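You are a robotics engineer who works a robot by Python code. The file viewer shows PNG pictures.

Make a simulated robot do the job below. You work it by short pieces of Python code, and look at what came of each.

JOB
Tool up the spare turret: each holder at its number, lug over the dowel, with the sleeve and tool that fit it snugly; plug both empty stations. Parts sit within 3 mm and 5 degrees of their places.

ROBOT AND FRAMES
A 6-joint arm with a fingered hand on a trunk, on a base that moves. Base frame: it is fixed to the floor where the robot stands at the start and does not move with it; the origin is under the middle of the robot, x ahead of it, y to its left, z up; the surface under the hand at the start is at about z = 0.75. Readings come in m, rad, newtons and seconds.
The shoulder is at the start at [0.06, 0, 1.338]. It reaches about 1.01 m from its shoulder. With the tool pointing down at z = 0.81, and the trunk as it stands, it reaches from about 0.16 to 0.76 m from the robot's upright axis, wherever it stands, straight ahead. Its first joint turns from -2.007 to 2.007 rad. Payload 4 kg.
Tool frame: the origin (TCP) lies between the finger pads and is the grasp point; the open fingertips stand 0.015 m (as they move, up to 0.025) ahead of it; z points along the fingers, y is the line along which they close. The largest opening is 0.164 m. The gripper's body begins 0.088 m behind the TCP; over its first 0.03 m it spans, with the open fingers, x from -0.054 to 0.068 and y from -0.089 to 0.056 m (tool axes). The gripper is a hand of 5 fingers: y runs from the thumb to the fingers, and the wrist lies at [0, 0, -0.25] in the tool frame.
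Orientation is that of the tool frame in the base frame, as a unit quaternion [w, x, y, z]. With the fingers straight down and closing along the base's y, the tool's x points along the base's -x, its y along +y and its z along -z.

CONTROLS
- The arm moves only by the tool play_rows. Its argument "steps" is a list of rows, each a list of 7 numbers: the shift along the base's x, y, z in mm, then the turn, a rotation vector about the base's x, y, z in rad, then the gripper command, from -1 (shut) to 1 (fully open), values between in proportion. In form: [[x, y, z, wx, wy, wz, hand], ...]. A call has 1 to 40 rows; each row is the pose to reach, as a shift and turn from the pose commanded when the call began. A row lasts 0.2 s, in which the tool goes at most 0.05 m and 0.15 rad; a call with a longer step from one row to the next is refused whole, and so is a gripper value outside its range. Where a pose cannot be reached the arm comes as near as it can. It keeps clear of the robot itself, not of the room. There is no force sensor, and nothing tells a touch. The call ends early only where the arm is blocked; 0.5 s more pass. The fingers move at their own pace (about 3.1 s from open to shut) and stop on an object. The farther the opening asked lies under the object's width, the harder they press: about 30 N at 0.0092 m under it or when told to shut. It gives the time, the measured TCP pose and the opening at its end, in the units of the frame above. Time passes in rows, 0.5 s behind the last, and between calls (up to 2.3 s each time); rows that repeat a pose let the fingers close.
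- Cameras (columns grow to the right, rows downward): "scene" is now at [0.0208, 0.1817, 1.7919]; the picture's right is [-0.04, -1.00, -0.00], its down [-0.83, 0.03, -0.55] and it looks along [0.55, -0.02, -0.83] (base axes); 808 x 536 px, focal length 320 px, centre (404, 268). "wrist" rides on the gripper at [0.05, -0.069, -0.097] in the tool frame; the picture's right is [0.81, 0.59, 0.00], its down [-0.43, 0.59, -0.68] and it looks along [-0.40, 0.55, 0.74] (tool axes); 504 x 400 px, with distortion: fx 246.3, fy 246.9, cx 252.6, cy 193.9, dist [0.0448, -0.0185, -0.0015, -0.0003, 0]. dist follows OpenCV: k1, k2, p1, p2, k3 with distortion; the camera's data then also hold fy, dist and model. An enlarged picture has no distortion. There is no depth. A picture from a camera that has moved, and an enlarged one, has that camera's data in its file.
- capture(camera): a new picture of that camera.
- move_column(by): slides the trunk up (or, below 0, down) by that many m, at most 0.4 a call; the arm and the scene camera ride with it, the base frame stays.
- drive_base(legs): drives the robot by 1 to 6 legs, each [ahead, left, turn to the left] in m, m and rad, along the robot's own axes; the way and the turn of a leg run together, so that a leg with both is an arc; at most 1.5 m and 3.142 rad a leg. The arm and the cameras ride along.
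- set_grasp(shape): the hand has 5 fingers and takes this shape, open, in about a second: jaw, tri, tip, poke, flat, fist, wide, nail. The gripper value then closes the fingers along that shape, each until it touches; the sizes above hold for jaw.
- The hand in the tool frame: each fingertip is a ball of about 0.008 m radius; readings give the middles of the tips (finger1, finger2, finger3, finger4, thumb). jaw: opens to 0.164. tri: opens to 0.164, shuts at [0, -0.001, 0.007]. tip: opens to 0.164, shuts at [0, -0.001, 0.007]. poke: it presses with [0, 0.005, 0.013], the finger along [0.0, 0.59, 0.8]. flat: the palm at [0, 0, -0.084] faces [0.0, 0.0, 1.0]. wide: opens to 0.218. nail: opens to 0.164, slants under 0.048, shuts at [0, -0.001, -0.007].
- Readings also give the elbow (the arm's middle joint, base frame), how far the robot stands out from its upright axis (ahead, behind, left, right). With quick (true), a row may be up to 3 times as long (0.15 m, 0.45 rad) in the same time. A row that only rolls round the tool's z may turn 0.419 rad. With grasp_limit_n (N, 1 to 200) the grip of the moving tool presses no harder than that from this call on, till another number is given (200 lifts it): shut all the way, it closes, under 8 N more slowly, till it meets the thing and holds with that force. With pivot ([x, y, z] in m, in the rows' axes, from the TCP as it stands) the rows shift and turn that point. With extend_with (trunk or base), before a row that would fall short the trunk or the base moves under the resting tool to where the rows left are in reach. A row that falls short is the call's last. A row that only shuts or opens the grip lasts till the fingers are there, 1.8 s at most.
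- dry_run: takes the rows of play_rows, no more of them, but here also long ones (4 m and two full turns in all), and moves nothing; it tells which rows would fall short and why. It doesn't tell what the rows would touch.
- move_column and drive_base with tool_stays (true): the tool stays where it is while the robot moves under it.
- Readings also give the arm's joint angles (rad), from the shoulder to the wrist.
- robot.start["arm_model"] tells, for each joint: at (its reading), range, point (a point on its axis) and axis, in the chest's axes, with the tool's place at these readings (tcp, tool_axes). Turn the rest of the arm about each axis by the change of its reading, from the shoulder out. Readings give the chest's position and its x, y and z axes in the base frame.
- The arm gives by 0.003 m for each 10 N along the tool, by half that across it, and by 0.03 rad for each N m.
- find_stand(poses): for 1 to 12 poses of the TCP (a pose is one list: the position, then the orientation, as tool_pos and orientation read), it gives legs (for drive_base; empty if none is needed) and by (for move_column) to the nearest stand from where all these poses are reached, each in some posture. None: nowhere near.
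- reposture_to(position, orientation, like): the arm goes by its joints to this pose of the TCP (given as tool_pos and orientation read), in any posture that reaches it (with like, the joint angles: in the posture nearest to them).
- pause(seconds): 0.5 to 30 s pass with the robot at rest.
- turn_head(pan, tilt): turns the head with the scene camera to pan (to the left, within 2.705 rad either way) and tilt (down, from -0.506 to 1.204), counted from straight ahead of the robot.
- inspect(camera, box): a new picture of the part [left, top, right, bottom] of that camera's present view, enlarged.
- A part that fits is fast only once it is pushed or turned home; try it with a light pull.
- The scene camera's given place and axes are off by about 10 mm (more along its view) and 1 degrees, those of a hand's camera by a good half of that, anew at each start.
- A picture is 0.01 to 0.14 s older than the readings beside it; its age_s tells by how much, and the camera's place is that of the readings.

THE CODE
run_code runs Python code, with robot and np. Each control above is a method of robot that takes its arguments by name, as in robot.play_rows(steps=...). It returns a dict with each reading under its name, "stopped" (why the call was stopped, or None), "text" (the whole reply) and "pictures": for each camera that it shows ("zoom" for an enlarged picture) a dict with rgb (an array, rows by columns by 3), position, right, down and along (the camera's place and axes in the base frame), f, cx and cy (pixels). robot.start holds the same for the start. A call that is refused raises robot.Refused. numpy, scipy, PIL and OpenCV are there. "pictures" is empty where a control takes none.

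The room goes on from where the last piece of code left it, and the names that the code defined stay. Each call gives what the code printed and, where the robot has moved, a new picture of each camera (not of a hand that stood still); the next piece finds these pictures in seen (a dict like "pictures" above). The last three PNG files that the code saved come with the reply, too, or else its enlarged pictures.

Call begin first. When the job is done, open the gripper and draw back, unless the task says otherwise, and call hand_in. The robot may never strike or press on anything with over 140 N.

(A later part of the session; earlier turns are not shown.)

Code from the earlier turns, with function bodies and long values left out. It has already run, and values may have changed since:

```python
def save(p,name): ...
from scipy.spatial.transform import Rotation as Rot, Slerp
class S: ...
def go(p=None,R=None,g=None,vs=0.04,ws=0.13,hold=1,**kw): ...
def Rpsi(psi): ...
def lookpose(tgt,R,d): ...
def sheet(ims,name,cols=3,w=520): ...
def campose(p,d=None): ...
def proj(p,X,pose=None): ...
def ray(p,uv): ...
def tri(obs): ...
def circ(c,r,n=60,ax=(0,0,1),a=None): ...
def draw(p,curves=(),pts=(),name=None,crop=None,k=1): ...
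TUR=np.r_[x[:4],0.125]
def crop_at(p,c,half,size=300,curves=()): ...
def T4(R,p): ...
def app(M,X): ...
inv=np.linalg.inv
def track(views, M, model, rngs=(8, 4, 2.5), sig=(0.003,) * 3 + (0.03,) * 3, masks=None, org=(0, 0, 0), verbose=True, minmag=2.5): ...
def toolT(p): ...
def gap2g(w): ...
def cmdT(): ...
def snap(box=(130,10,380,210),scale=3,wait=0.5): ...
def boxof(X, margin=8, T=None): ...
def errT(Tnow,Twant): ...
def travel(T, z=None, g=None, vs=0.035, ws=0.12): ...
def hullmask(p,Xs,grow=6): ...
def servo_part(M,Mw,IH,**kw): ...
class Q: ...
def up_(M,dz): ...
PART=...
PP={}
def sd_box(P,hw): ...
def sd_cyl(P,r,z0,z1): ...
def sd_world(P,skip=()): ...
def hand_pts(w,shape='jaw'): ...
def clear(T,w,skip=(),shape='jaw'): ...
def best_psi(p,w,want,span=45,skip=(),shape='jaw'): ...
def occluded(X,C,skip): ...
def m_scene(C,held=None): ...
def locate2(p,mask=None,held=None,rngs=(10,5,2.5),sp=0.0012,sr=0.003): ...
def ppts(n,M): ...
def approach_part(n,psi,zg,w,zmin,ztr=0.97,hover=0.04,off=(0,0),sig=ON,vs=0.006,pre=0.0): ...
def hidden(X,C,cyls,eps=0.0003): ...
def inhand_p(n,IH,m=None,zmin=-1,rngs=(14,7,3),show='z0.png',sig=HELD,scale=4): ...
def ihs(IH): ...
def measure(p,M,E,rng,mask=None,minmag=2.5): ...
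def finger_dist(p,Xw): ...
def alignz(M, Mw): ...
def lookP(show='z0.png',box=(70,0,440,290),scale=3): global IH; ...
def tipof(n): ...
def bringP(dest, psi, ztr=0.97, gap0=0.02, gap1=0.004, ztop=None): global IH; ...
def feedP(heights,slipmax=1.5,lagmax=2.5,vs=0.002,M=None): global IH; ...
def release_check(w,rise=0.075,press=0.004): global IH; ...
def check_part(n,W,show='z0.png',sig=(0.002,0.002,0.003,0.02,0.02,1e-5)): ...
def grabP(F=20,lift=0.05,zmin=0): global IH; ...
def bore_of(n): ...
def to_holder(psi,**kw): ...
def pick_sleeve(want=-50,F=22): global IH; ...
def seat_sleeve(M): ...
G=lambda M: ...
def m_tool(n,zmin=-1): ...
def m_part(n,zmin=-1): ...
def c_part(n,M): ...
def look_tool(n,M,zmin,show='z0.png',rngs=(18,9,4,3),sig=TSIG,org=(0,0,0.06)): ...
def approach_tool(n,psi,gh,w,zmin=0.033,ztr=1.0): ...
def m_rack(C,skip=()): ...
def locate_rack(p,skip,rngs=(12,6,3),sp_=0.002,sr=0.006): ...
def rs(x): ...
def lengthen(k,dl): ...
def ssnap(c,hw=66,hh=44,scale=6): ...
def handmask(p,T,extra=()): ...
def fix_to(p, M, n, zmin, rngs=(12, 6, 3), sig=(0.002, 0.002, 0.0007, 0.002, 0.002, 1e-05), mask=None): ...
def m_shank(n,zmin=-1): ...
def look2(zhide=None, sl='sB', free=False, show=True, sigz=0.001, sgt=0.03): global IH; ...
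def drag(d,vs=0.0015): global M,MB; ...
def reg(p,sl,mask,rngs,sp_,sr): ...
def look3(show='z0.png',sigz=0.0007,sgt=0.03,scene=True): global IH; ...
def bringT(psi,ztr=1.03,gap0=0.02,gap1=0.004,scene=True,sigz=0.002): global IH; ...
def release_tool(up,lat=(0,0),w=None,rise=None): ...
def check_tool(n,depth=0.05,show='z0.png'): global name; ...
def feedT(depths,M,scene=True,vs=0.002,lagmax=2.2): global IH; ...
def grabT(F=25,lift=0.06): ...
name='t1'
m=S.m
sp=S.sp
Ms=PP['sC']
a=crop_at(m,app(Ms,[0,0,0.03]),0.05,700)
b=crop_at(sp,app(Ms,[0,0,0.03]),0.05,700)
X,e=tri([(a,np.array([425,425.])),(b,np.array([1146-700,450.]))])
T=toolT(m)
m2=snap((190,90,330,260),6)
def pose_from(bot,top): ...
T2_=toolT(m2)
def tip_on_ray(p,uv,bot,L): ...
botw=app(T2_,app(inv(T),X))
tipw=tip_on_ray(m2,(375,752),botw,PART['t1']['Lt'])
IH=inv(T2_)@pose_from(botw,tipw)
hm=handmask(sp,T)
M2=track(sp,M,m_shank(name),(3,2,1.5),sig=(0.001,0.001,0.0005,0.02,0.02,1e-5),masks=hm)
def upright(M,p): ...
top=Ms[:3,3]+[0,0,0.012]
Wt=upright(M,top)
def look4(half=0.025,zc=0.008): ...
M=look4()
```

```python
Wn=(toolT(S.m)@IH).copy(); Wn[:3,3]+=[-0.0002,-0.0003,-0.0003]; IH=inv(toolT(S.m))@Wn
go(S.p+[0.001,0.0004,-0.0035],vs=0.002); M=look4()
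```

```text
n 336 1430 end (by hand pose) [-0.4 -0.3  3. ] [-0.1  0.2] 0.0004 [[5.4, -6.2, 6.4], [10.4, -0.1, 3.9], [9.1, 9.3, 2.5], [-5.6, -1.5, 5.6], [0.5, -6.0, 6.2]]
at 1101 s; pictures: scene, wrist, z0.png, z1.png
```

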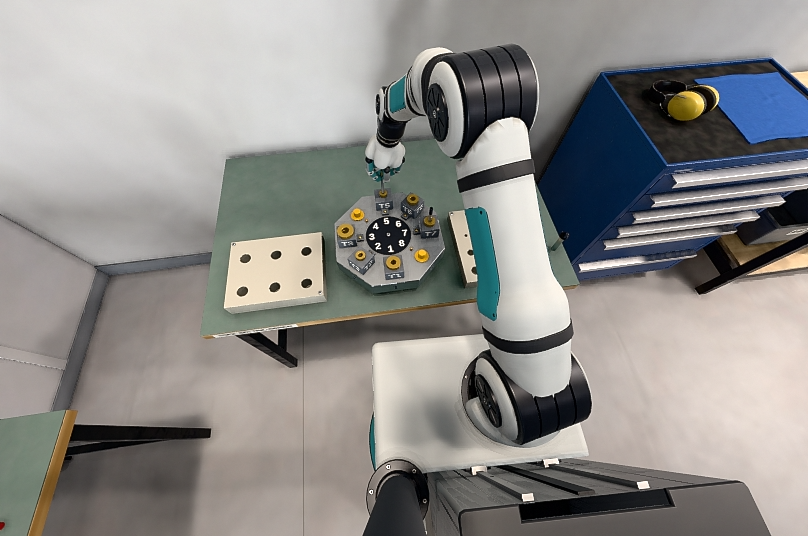

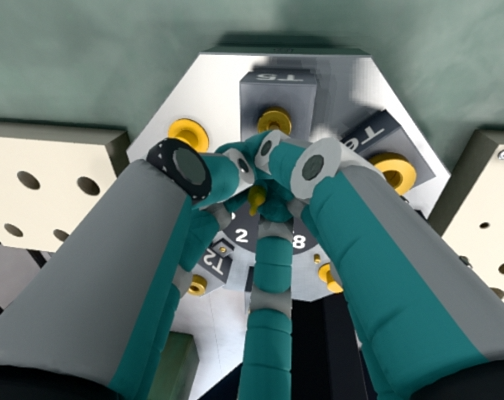

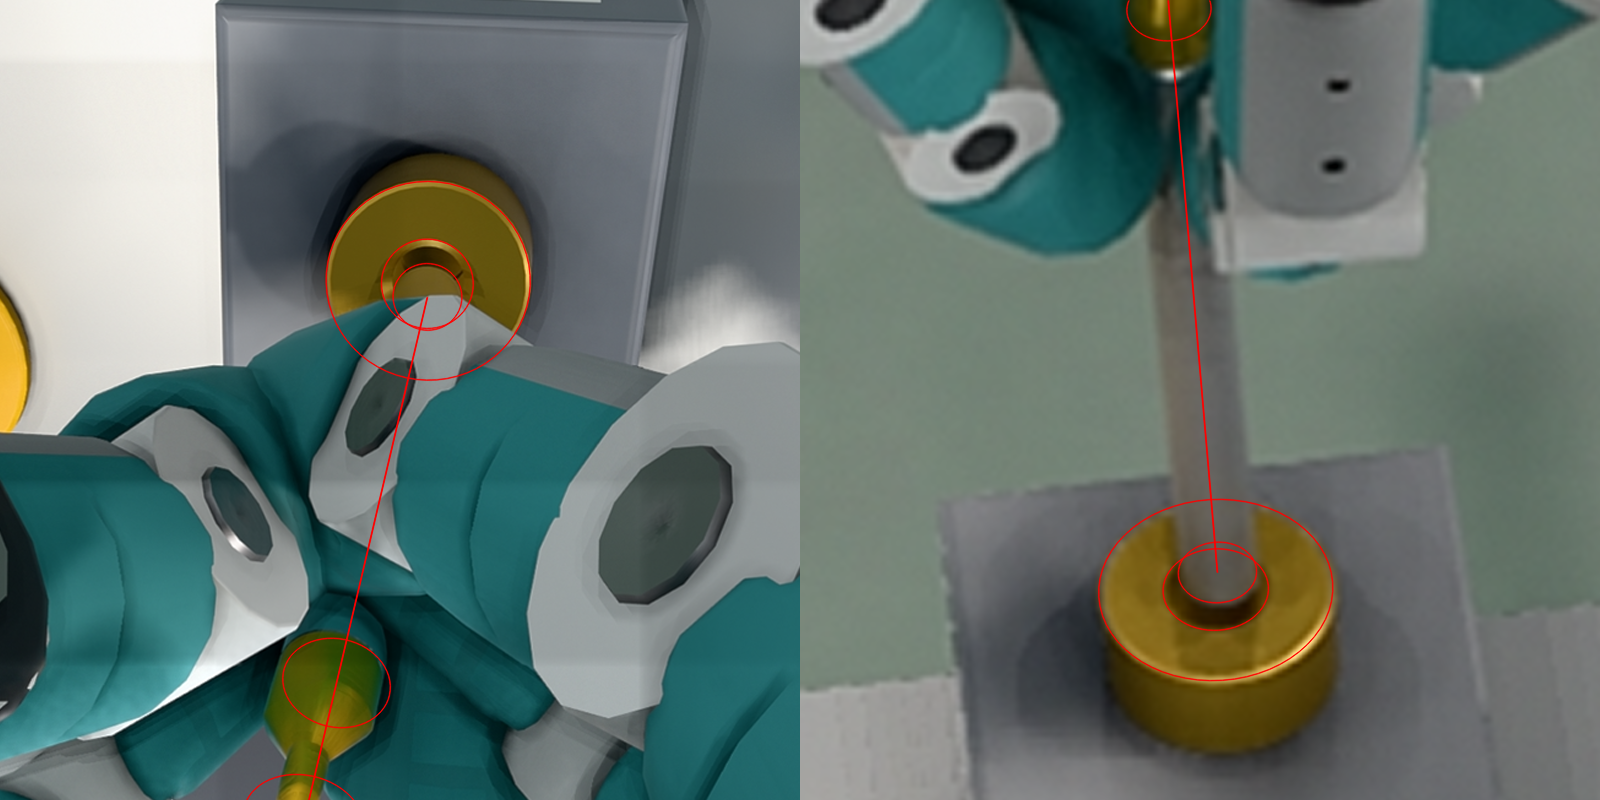

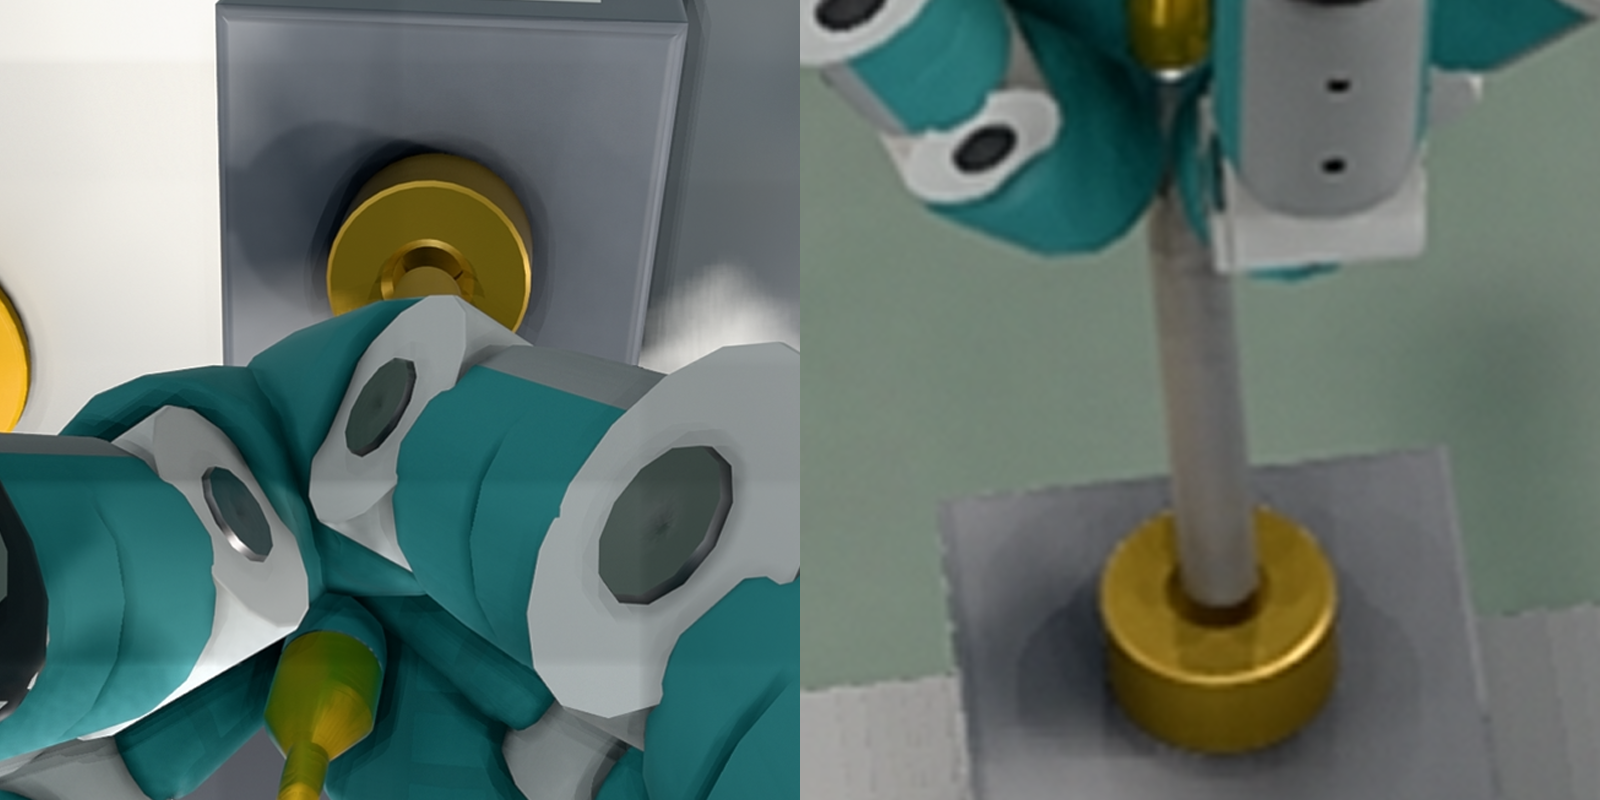

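```python
go(S.p+[0.0002,0.0002,-0.011],vs=0.0012); M=look4()
```

```text
n 272 1407 end (by hand pose) [-0.5  0.3 -8. ] [-0.1  0.1] 0.0003 [[5.4, -6.2, 6.4], [10.4, -0.1, 3.9], [9.1, 9.3, 2.5], [-5.6, -1.5, 5.6], [0.5, -6.0, 6.2]]
at 1104 s; pictures: scene, wrist, z0.png, z1.png
```

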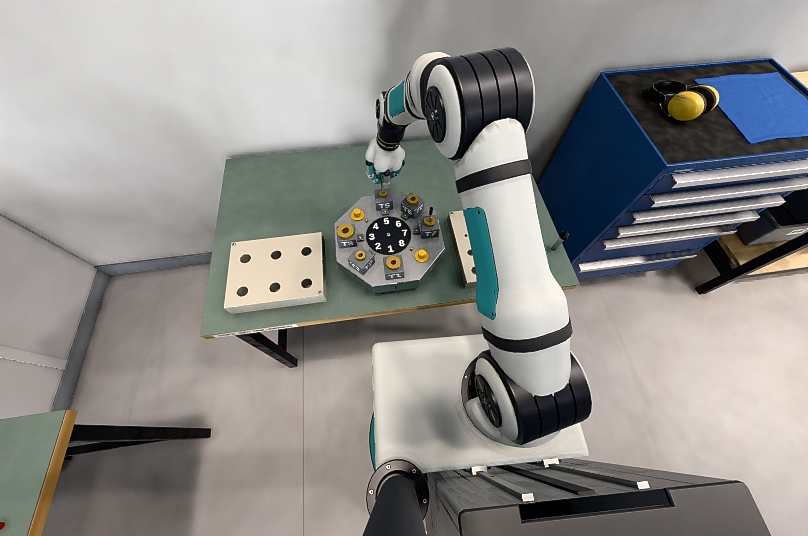

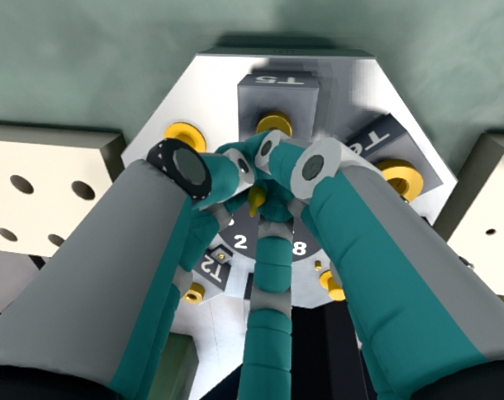

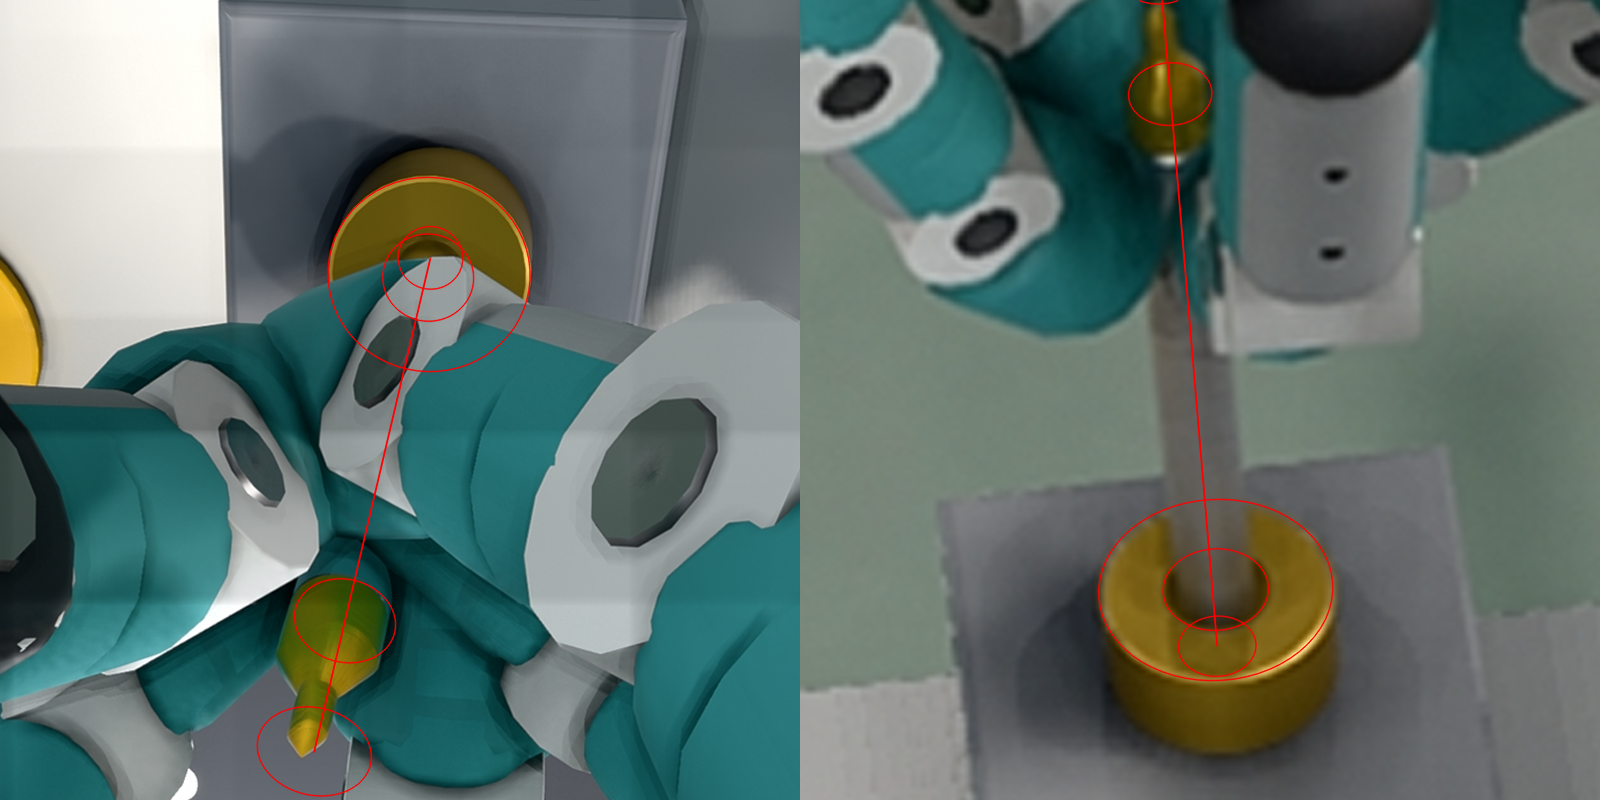

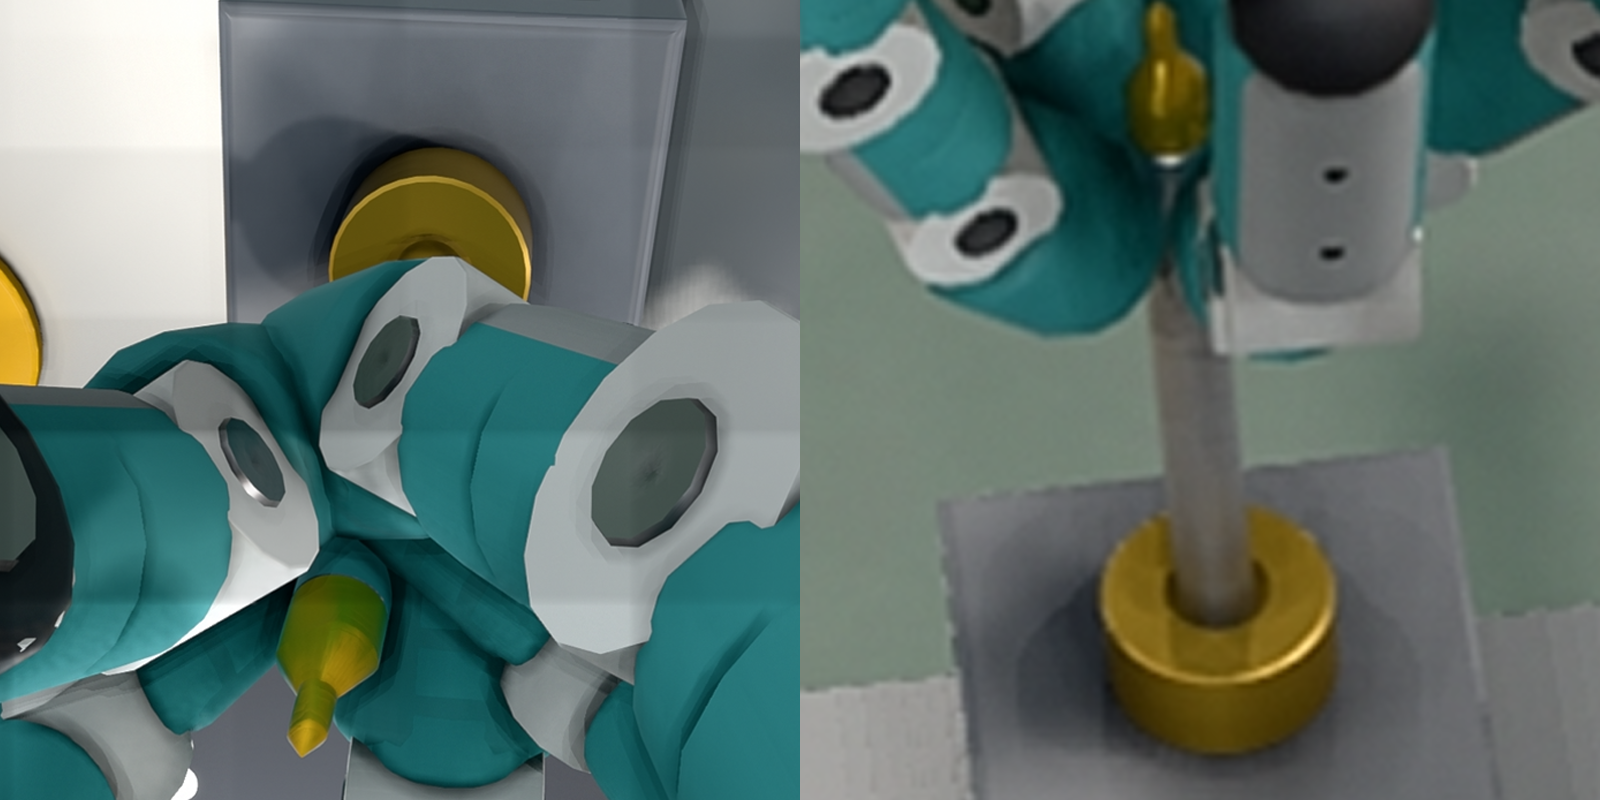

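```python
for dp in (22,36,45,50):
    z=(M[2,3]-top[2])*1000; go(S.p-[0,0,(z+dp)/1000],vs=0.002); M=look4()
    if S.stopped or (M[2,3]-top[2])*1000+dp>2: print('halt'); break
```

```text
n 251 1389 end (by hand pose) [  0.2  -0.5 -23.1] [-0.   0.1] 0.0003 [[5.4, -6.2, 6.4], [10.4, -0.1, 3.9], [9.1, 9.3, 2.5], [-5.6, -1.5, 5.6], [0.5, -6.0, 6.2]]
  n 205 1361 end (by hand pose) [ -0.7  -0.3 -35.8] [-0.1  0.1] 0.0003 [[5.4, -6.2, 6.4], [10.4, -0.1, 3.9], [9.1, 9.3, 2.5], [-5.6, -1.5, 5.6], [0.5, -6.0, 6.2]]
  n 167 1328 end (by hand pose) [ -0.1  -0.7 -44.8] [-0.1  0.1] 0.0003 [[5.4, -6.2, 6.4], [10.4, -0.1, 3.9], [9.1, 9.3, 2.5], [-5.6, -1.5, 5.6], [0.5, -6.0, 6.2]]
  n 148 1296 end (by hand pose) [ -0.2  -0.7 -49.3] [-0.   0.1] 0.0003 [[5.4, -6.2, 6.4], [10.4, -0.1, 3.9], [9.1, 9.3, 2.5], [-5.6, -1.5, 5.6], [0.5, -6.0, 6.2]]
at 1112 s; pictures: scene, wrist, z0.png, z1.png
```

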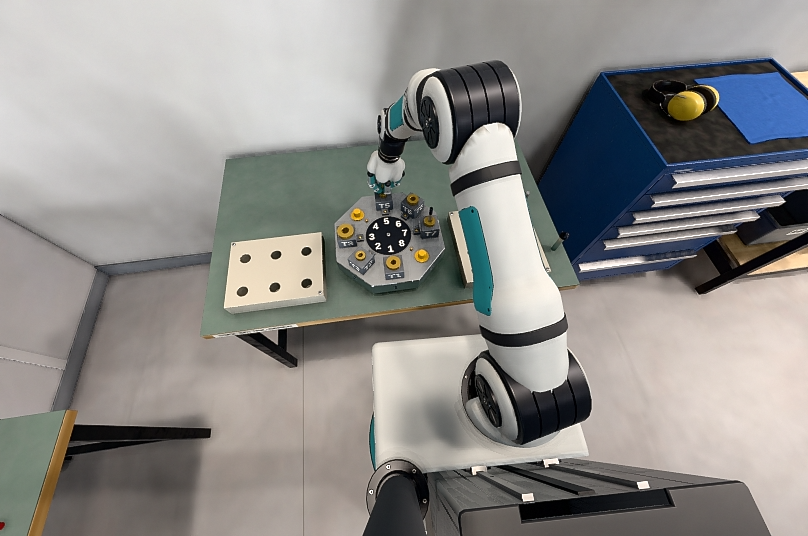

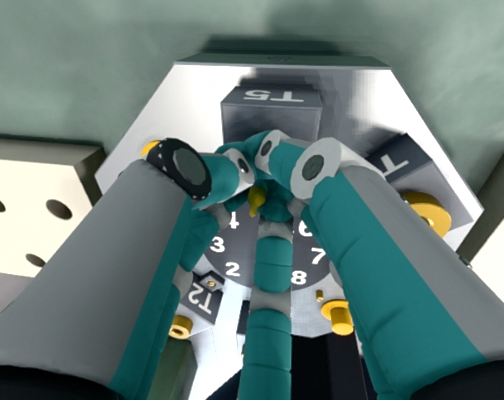

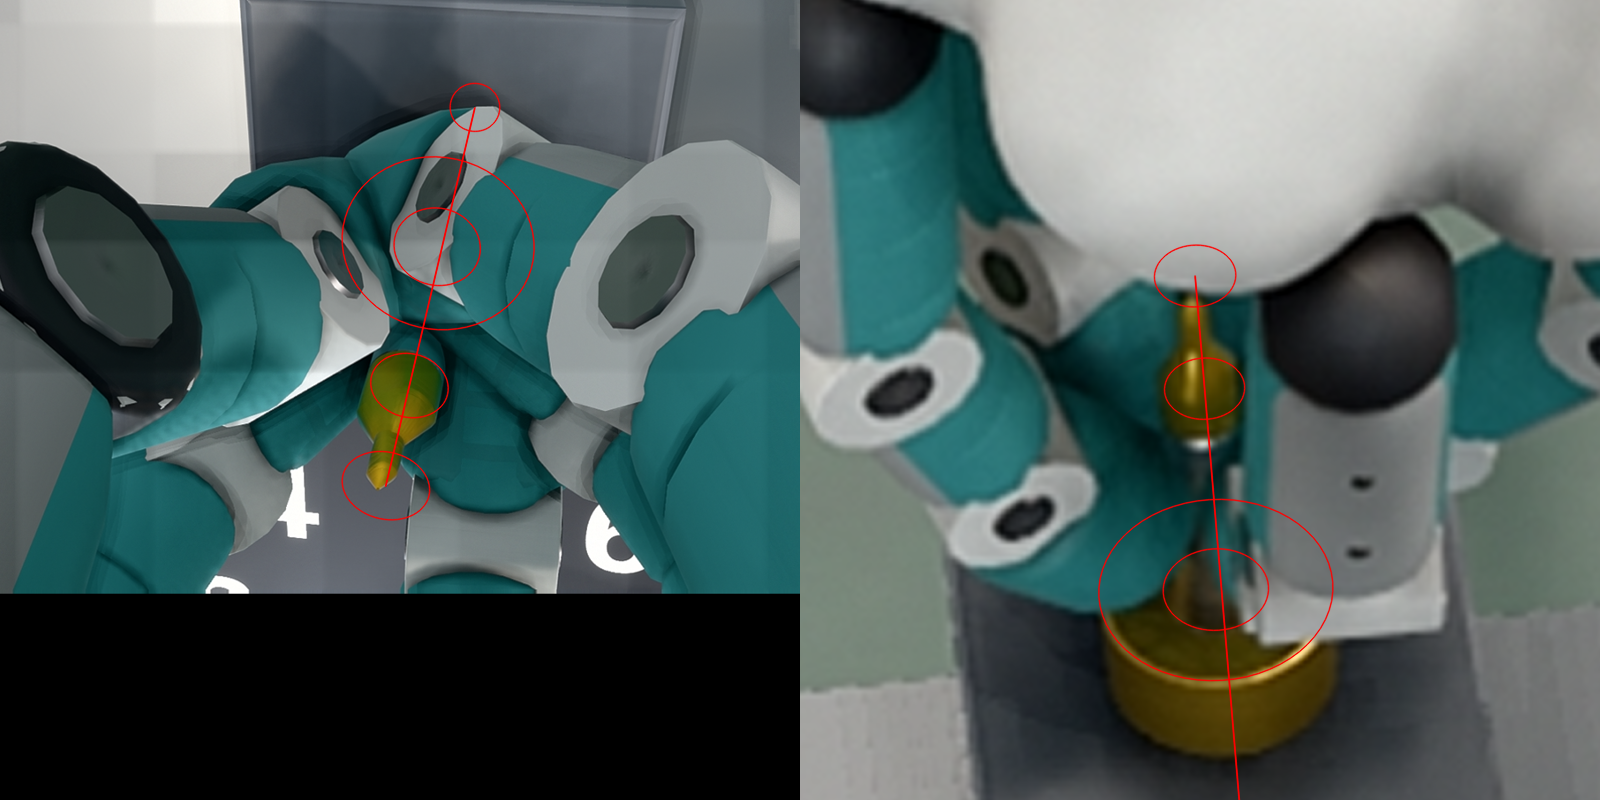

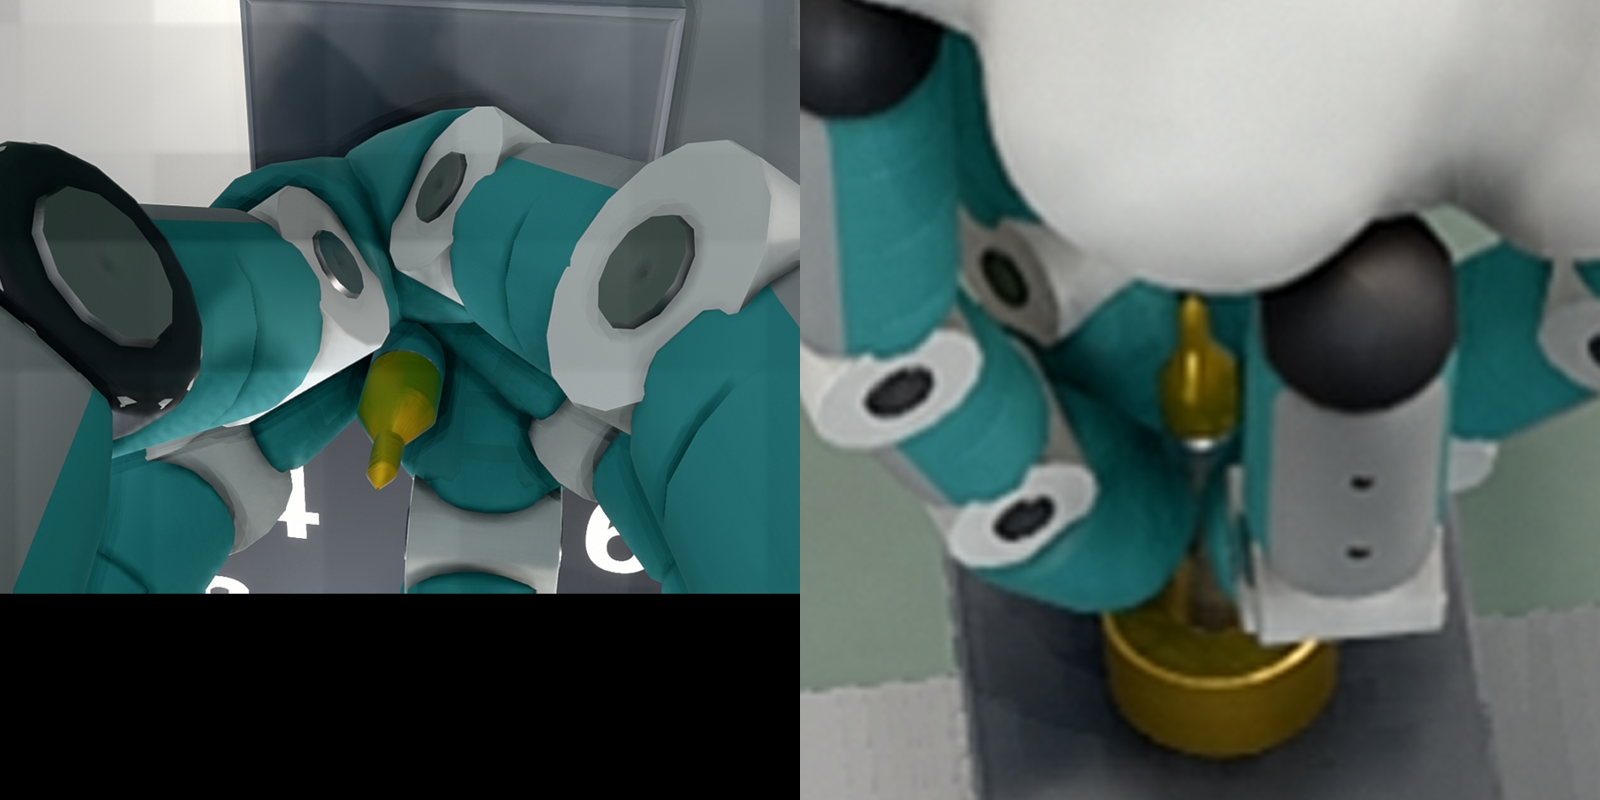

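```python
go(S.p-[0,0,0.002],vs=0.001); go(g=gap2g(0.028),hold=4); print(np.round(np.array(S.last['fingertips'])*1000,1).tolist())
go(S.p+[0,0,0.048],vs=0.005); go(np.r_[top[:2],0.985],Rpsi(-231),g=gap2g(0.07),vs=0.008,ws=0.05,hold=2)
M=check_tool('t1')
```

```text
[[21.2, -7.1, 6.0], [13.1, 17.4, 5.5], [-12.6, 18.6, 6.4], [-21.2, -6.5, 6.6], [0.8, -21.5, 7.3]]
   t1 end [ -0.   -0.3 -50.3] tilt [-0.1 -0. ] n 199
at 1120 s; pictures: scene, wrist, z0.png
```

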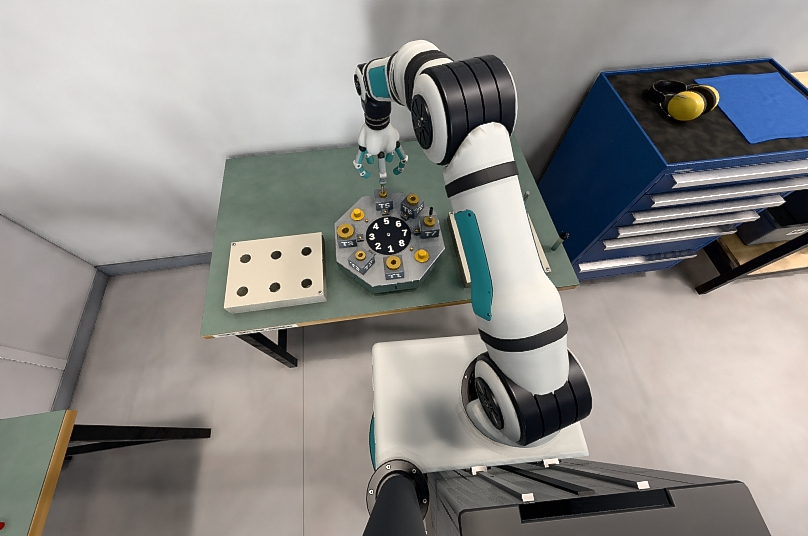

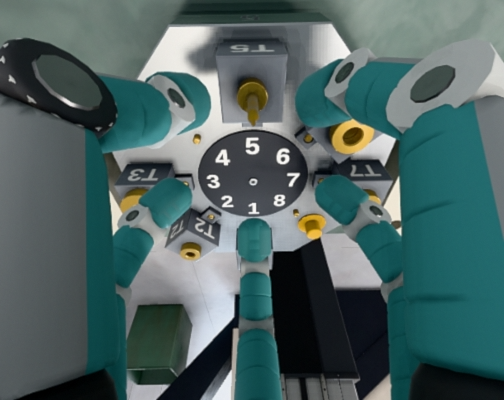

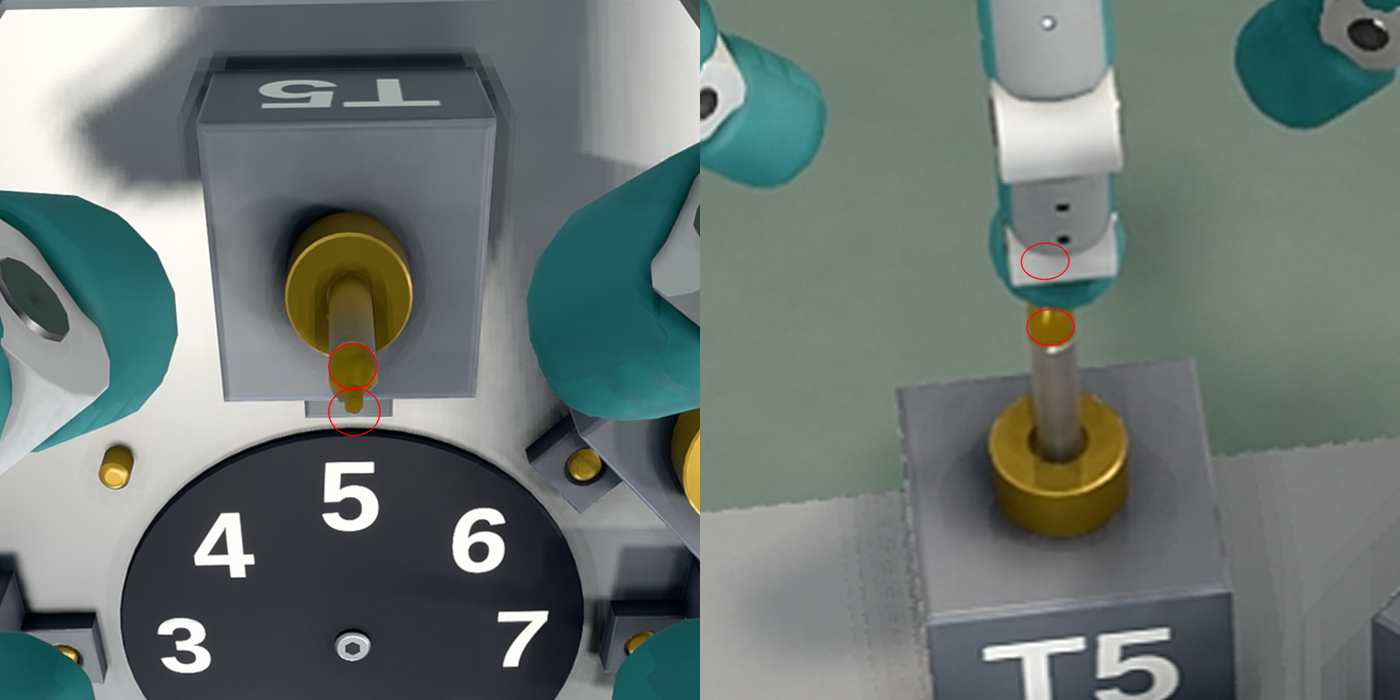

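```python
go(np.r_[S.p[:2],1.01],vs=0.015)
tgt=app(PP['t6'],[0,0,0.05]); V6=[]
for psi in (-110,-20):
    R=Rpsi(psi); p=lookpose(tgt,R,0.27); print(p,clear(T4(R,p),0.1))
    travel(T4(R,p),z=1.01 if not V6 else 0.96,g=gap2g(0.1)); go(p+[0,0,max(0,0.93-p[2])],R,vs=0.02)
    m=snap(boxof(ppts('t6',PP['t6']),14),4.5); V6.append(m); print(np.round(S.last['joint angles'],2))
sheet([draw(crop_at(v,tgt,0.06,800),c_part('t6',PP['t6'])[:1]) for v in V6],'z0.png',2,800)
```

```text
[ 0.4916 -0.4274  0.9024] (np.float64(0.04842931450869892), 't6')
[ 0.63  0.57  0.    1.93  0.    0.64 -0.28]
[ 0.4653 -0.5627  0.9024] (np.float64(0.048429314508698876), 't6')
[ 0.85  0.73  0.    1.66 -0.    0.76 -2.07]
at 1133 s; pictures: scene, wrist, z0.png
```

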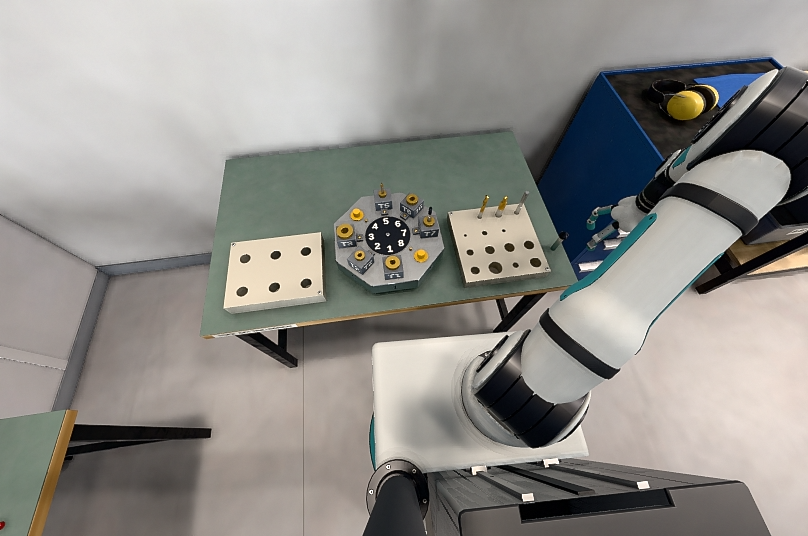

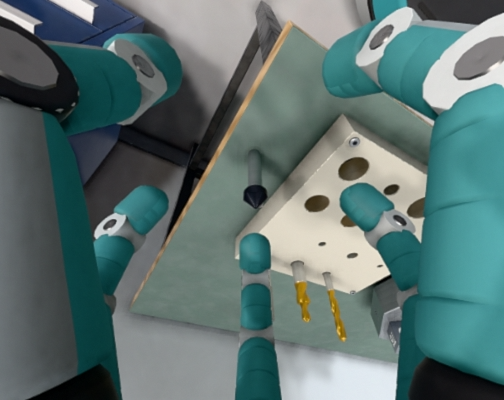

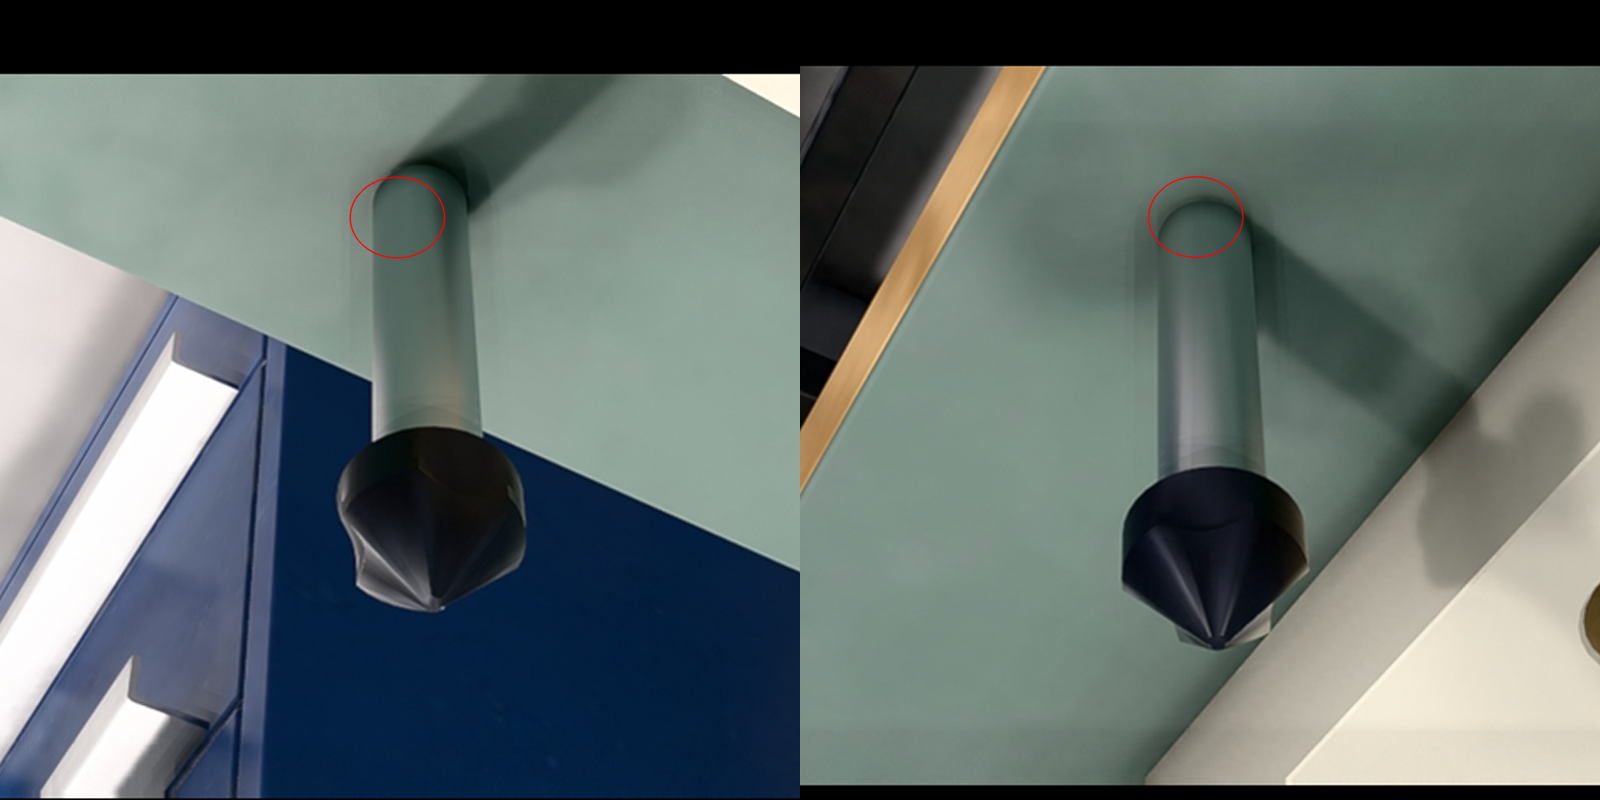

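```python
cs=[crop_at(v,tgt,0.06,800) for v in V6]
B,e=tri([(cs[0],np.array([420,203.])),(cs[1],np.array([406,240.]))]); print(B,e)
Tp,e=tri([(cs[0],np.array([437,606.])),(cs[1],np.array([417,644.]))]); print(Tp,e)
c0=(B[:2]+Tp[:2])/2
for z in (0.072,0.075,0.078,0.081,0.084):
    print(z,[ (np.round(proj(c,circ(np.r_[c0,0.7505+z],0.0125,120)).min(0)),np.round(proj(c,circ(np.r_[c0,0.7505+z],0.0125,120)).max(0)[0]),np.round(proj(c,np.r_[c0,0.7505+z])[0])) for c in cs])
```

```text
[ 0.5484 -0.504   0.7502] [3.2251739836560414, 3.1739731035062557]
[ 0.5489 -0.5043  0.8468] [2.0957990168703082, 2.063719788364286]
0.072 [(array([344., 416.]), np.float64(522.0), array([433., 486.])), (array([328., 453.]), np.float64(503.0), array([416., 520.]))]
0.075 [(array([344., 430.]), np.float64(523.0), array([433., 500.])), (array([328., 467.]), np.float64(505.0), array([416., 534.]))]
0.078 [(array([344., 444.]), np.float64(524.0), array([434., 514.])), (array([328., 481.]), np.float64(506.0), array([417., 548.]))]
0.081 [(array([343., 458.]), np.float64(526.0), array([434., 528.])), (array([328., 495.]), np.float64(507.0), array([417., 563.]))]
0.084 [(array([343., 473.]), np.float64(527.0), array([435., 543.])), (array([327., 510.]), np.float64(508.0), array([418., 578.]))]
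at 1133 s; pictures: none, as the robot has not moved
```

```python
name='t6'; PART[name].update(Ls=0.075,Lt=0.096,cyl=[(0.008,0,0.075),(0.013,0.075,0.085),(0.006,0.085,0.096)],head=(0.013,0.0748,0.0855))
PP[name]=T4(np.eye(3),[*c0,0.7505])
M=track(V6,PP[name],m_part(name,-1),(10,5,3),sig=(0.002,0.002,0.0005,0.004,0.004,1e-5),org=(0,0,0.05)); print(M[:3,3]); PP[name]=T4(np.eye(3),M[:3,3])
sheet([draw(c,c_part(name,M)) for c in cs],'z2.png',2,700)
IH=approach_tool(name,-20,0.0795,0.042,zmin=-1,ztr=0.94); print(ihs(IH))
```

```text
fit n 561 inl 515 med 0.21 d [-0.23 -0.7  -0.58] [-0.03 -0.04  0.  ] sd [0.05 0.05 0.27] [0.11 0.11 0.  ]
[ 0.5485 -0.5049  0.7499]
  clear (np.float64(0.04172273368826134), 'rack')
  fit n 220 inl 201 med 0.17 d [-0.77 -0.34  0.07] [ 0.01 -0.07  0.  ] sd [0.17 0.13 0.4 ] [0.12 0.15 0.  ]
  hover err (array([ 0.28, -1.09, 32.31]), array([-0.08,  0.09, -0.07]))
  fit n 249 inl 221 med 0.12 d [ 0.96  0.54 -0.01] [-0.04  0.31  0.  ] sd [0.16 0.12 0.37] [0.11 0.15 0.  ]
  err [-0.06 -0.49  1.23] [ 0.5484 -0.5047  0.75  ]
origin [ 0.19  0.39 87.73] tilt [-0.07  0.07]
at 1140 s; pictures: scene, wrist, z2.png, z1.png, z0.png
```

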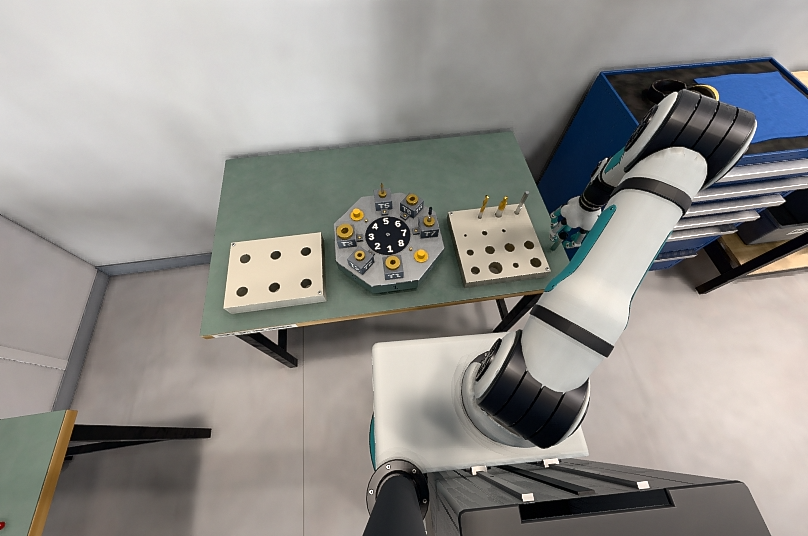

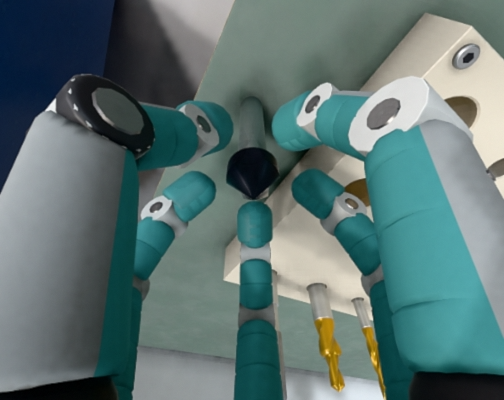

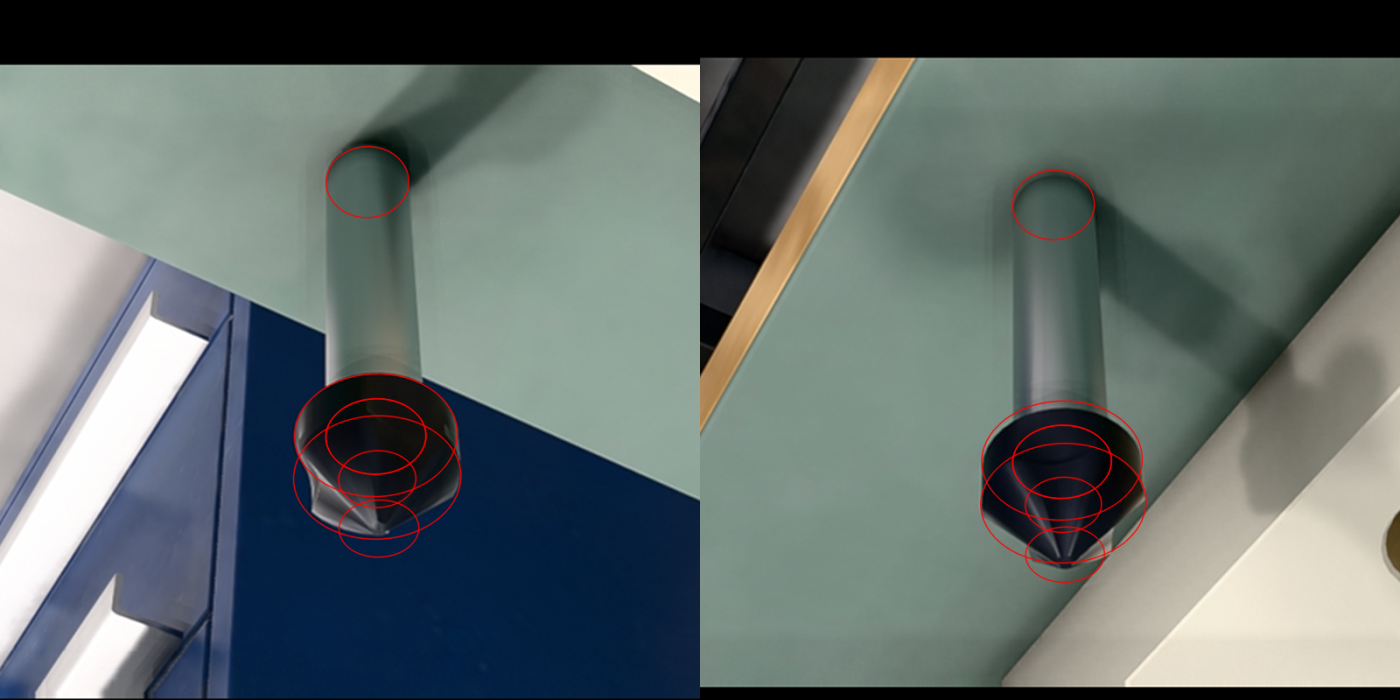

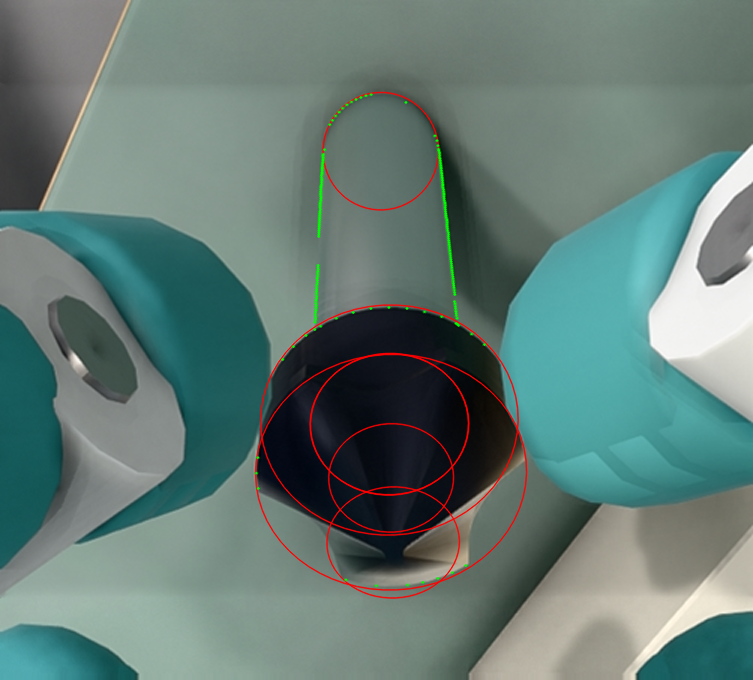

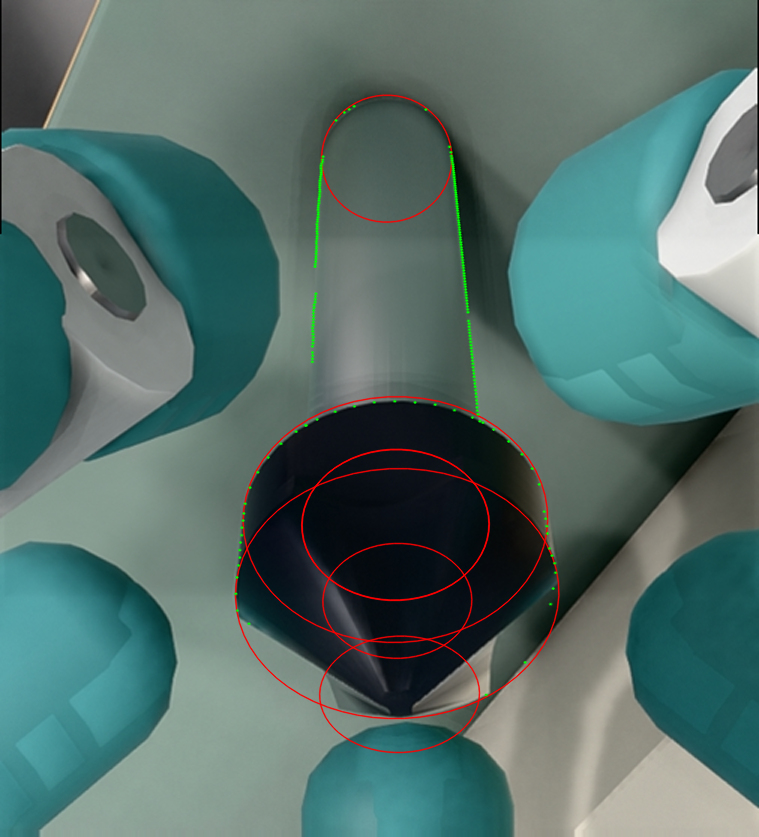

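```python
go(S.p-[0,0,0.002]); IH[2,3]-=0.002
go(g=gap2g(0.031),hold=2); go(g=-1,hold=2,grasp_limit_n=18); print(S.last['finger_gap'],np.round(np.array(S.last['fingertips'])*1000,1).tolist())
go(S.p+[0,0,0.006],vs=0.002,hold=4)
def inhandT(show='z1.png',rngs=(18,9,4,3),sig=(0.001,0.001,0.002,0.02,0.02,1e-5)):
    m=snap((190,50,320,260),5); org=app(inv(IH),[0,0,0.007]); T=toolT(m)
    M=track(m,T@IH,m_part(name),rngs,sig=sig,org=org); draw(m,c_part(name,M),S.ms[0][1][S.inl],show); print('  ',ihs(inv(T)@M),S.last['finger_gap'],np.round(np.array(S.last['fingertips'])*1000,1).tolist()); return inv(T)@M
IH=inhandT()
```

```text
0.0206 [[16.1, -4.6, 6.3], [11.1, 15.0, 7.4], [-11.2, 15.0, 5.8], [-17.0, -5.5, 6.1], [-0.1, -16.6, 6.5]]
  fit n 140 inl 134 med 0.21 d [-0.84  0.16 -0.62] [ 0.06 -0.94  0.  ] sd [0.48 0.41 0.62] [0.29 0.31 0.  ]
   origin [-0.16  0.77 86.34] tilt [ 0.8  -0.31] 0.0205 [[16.1, -4.6, 6.3], [10.7, 15.1, 6.2], [-10.9, 14.7, 6.2], [-17.0, -5.5, 6.1], [-0.1, -16.6, 6.5]]
at 1146 s; pictures: scene, wrist, z1.png
```

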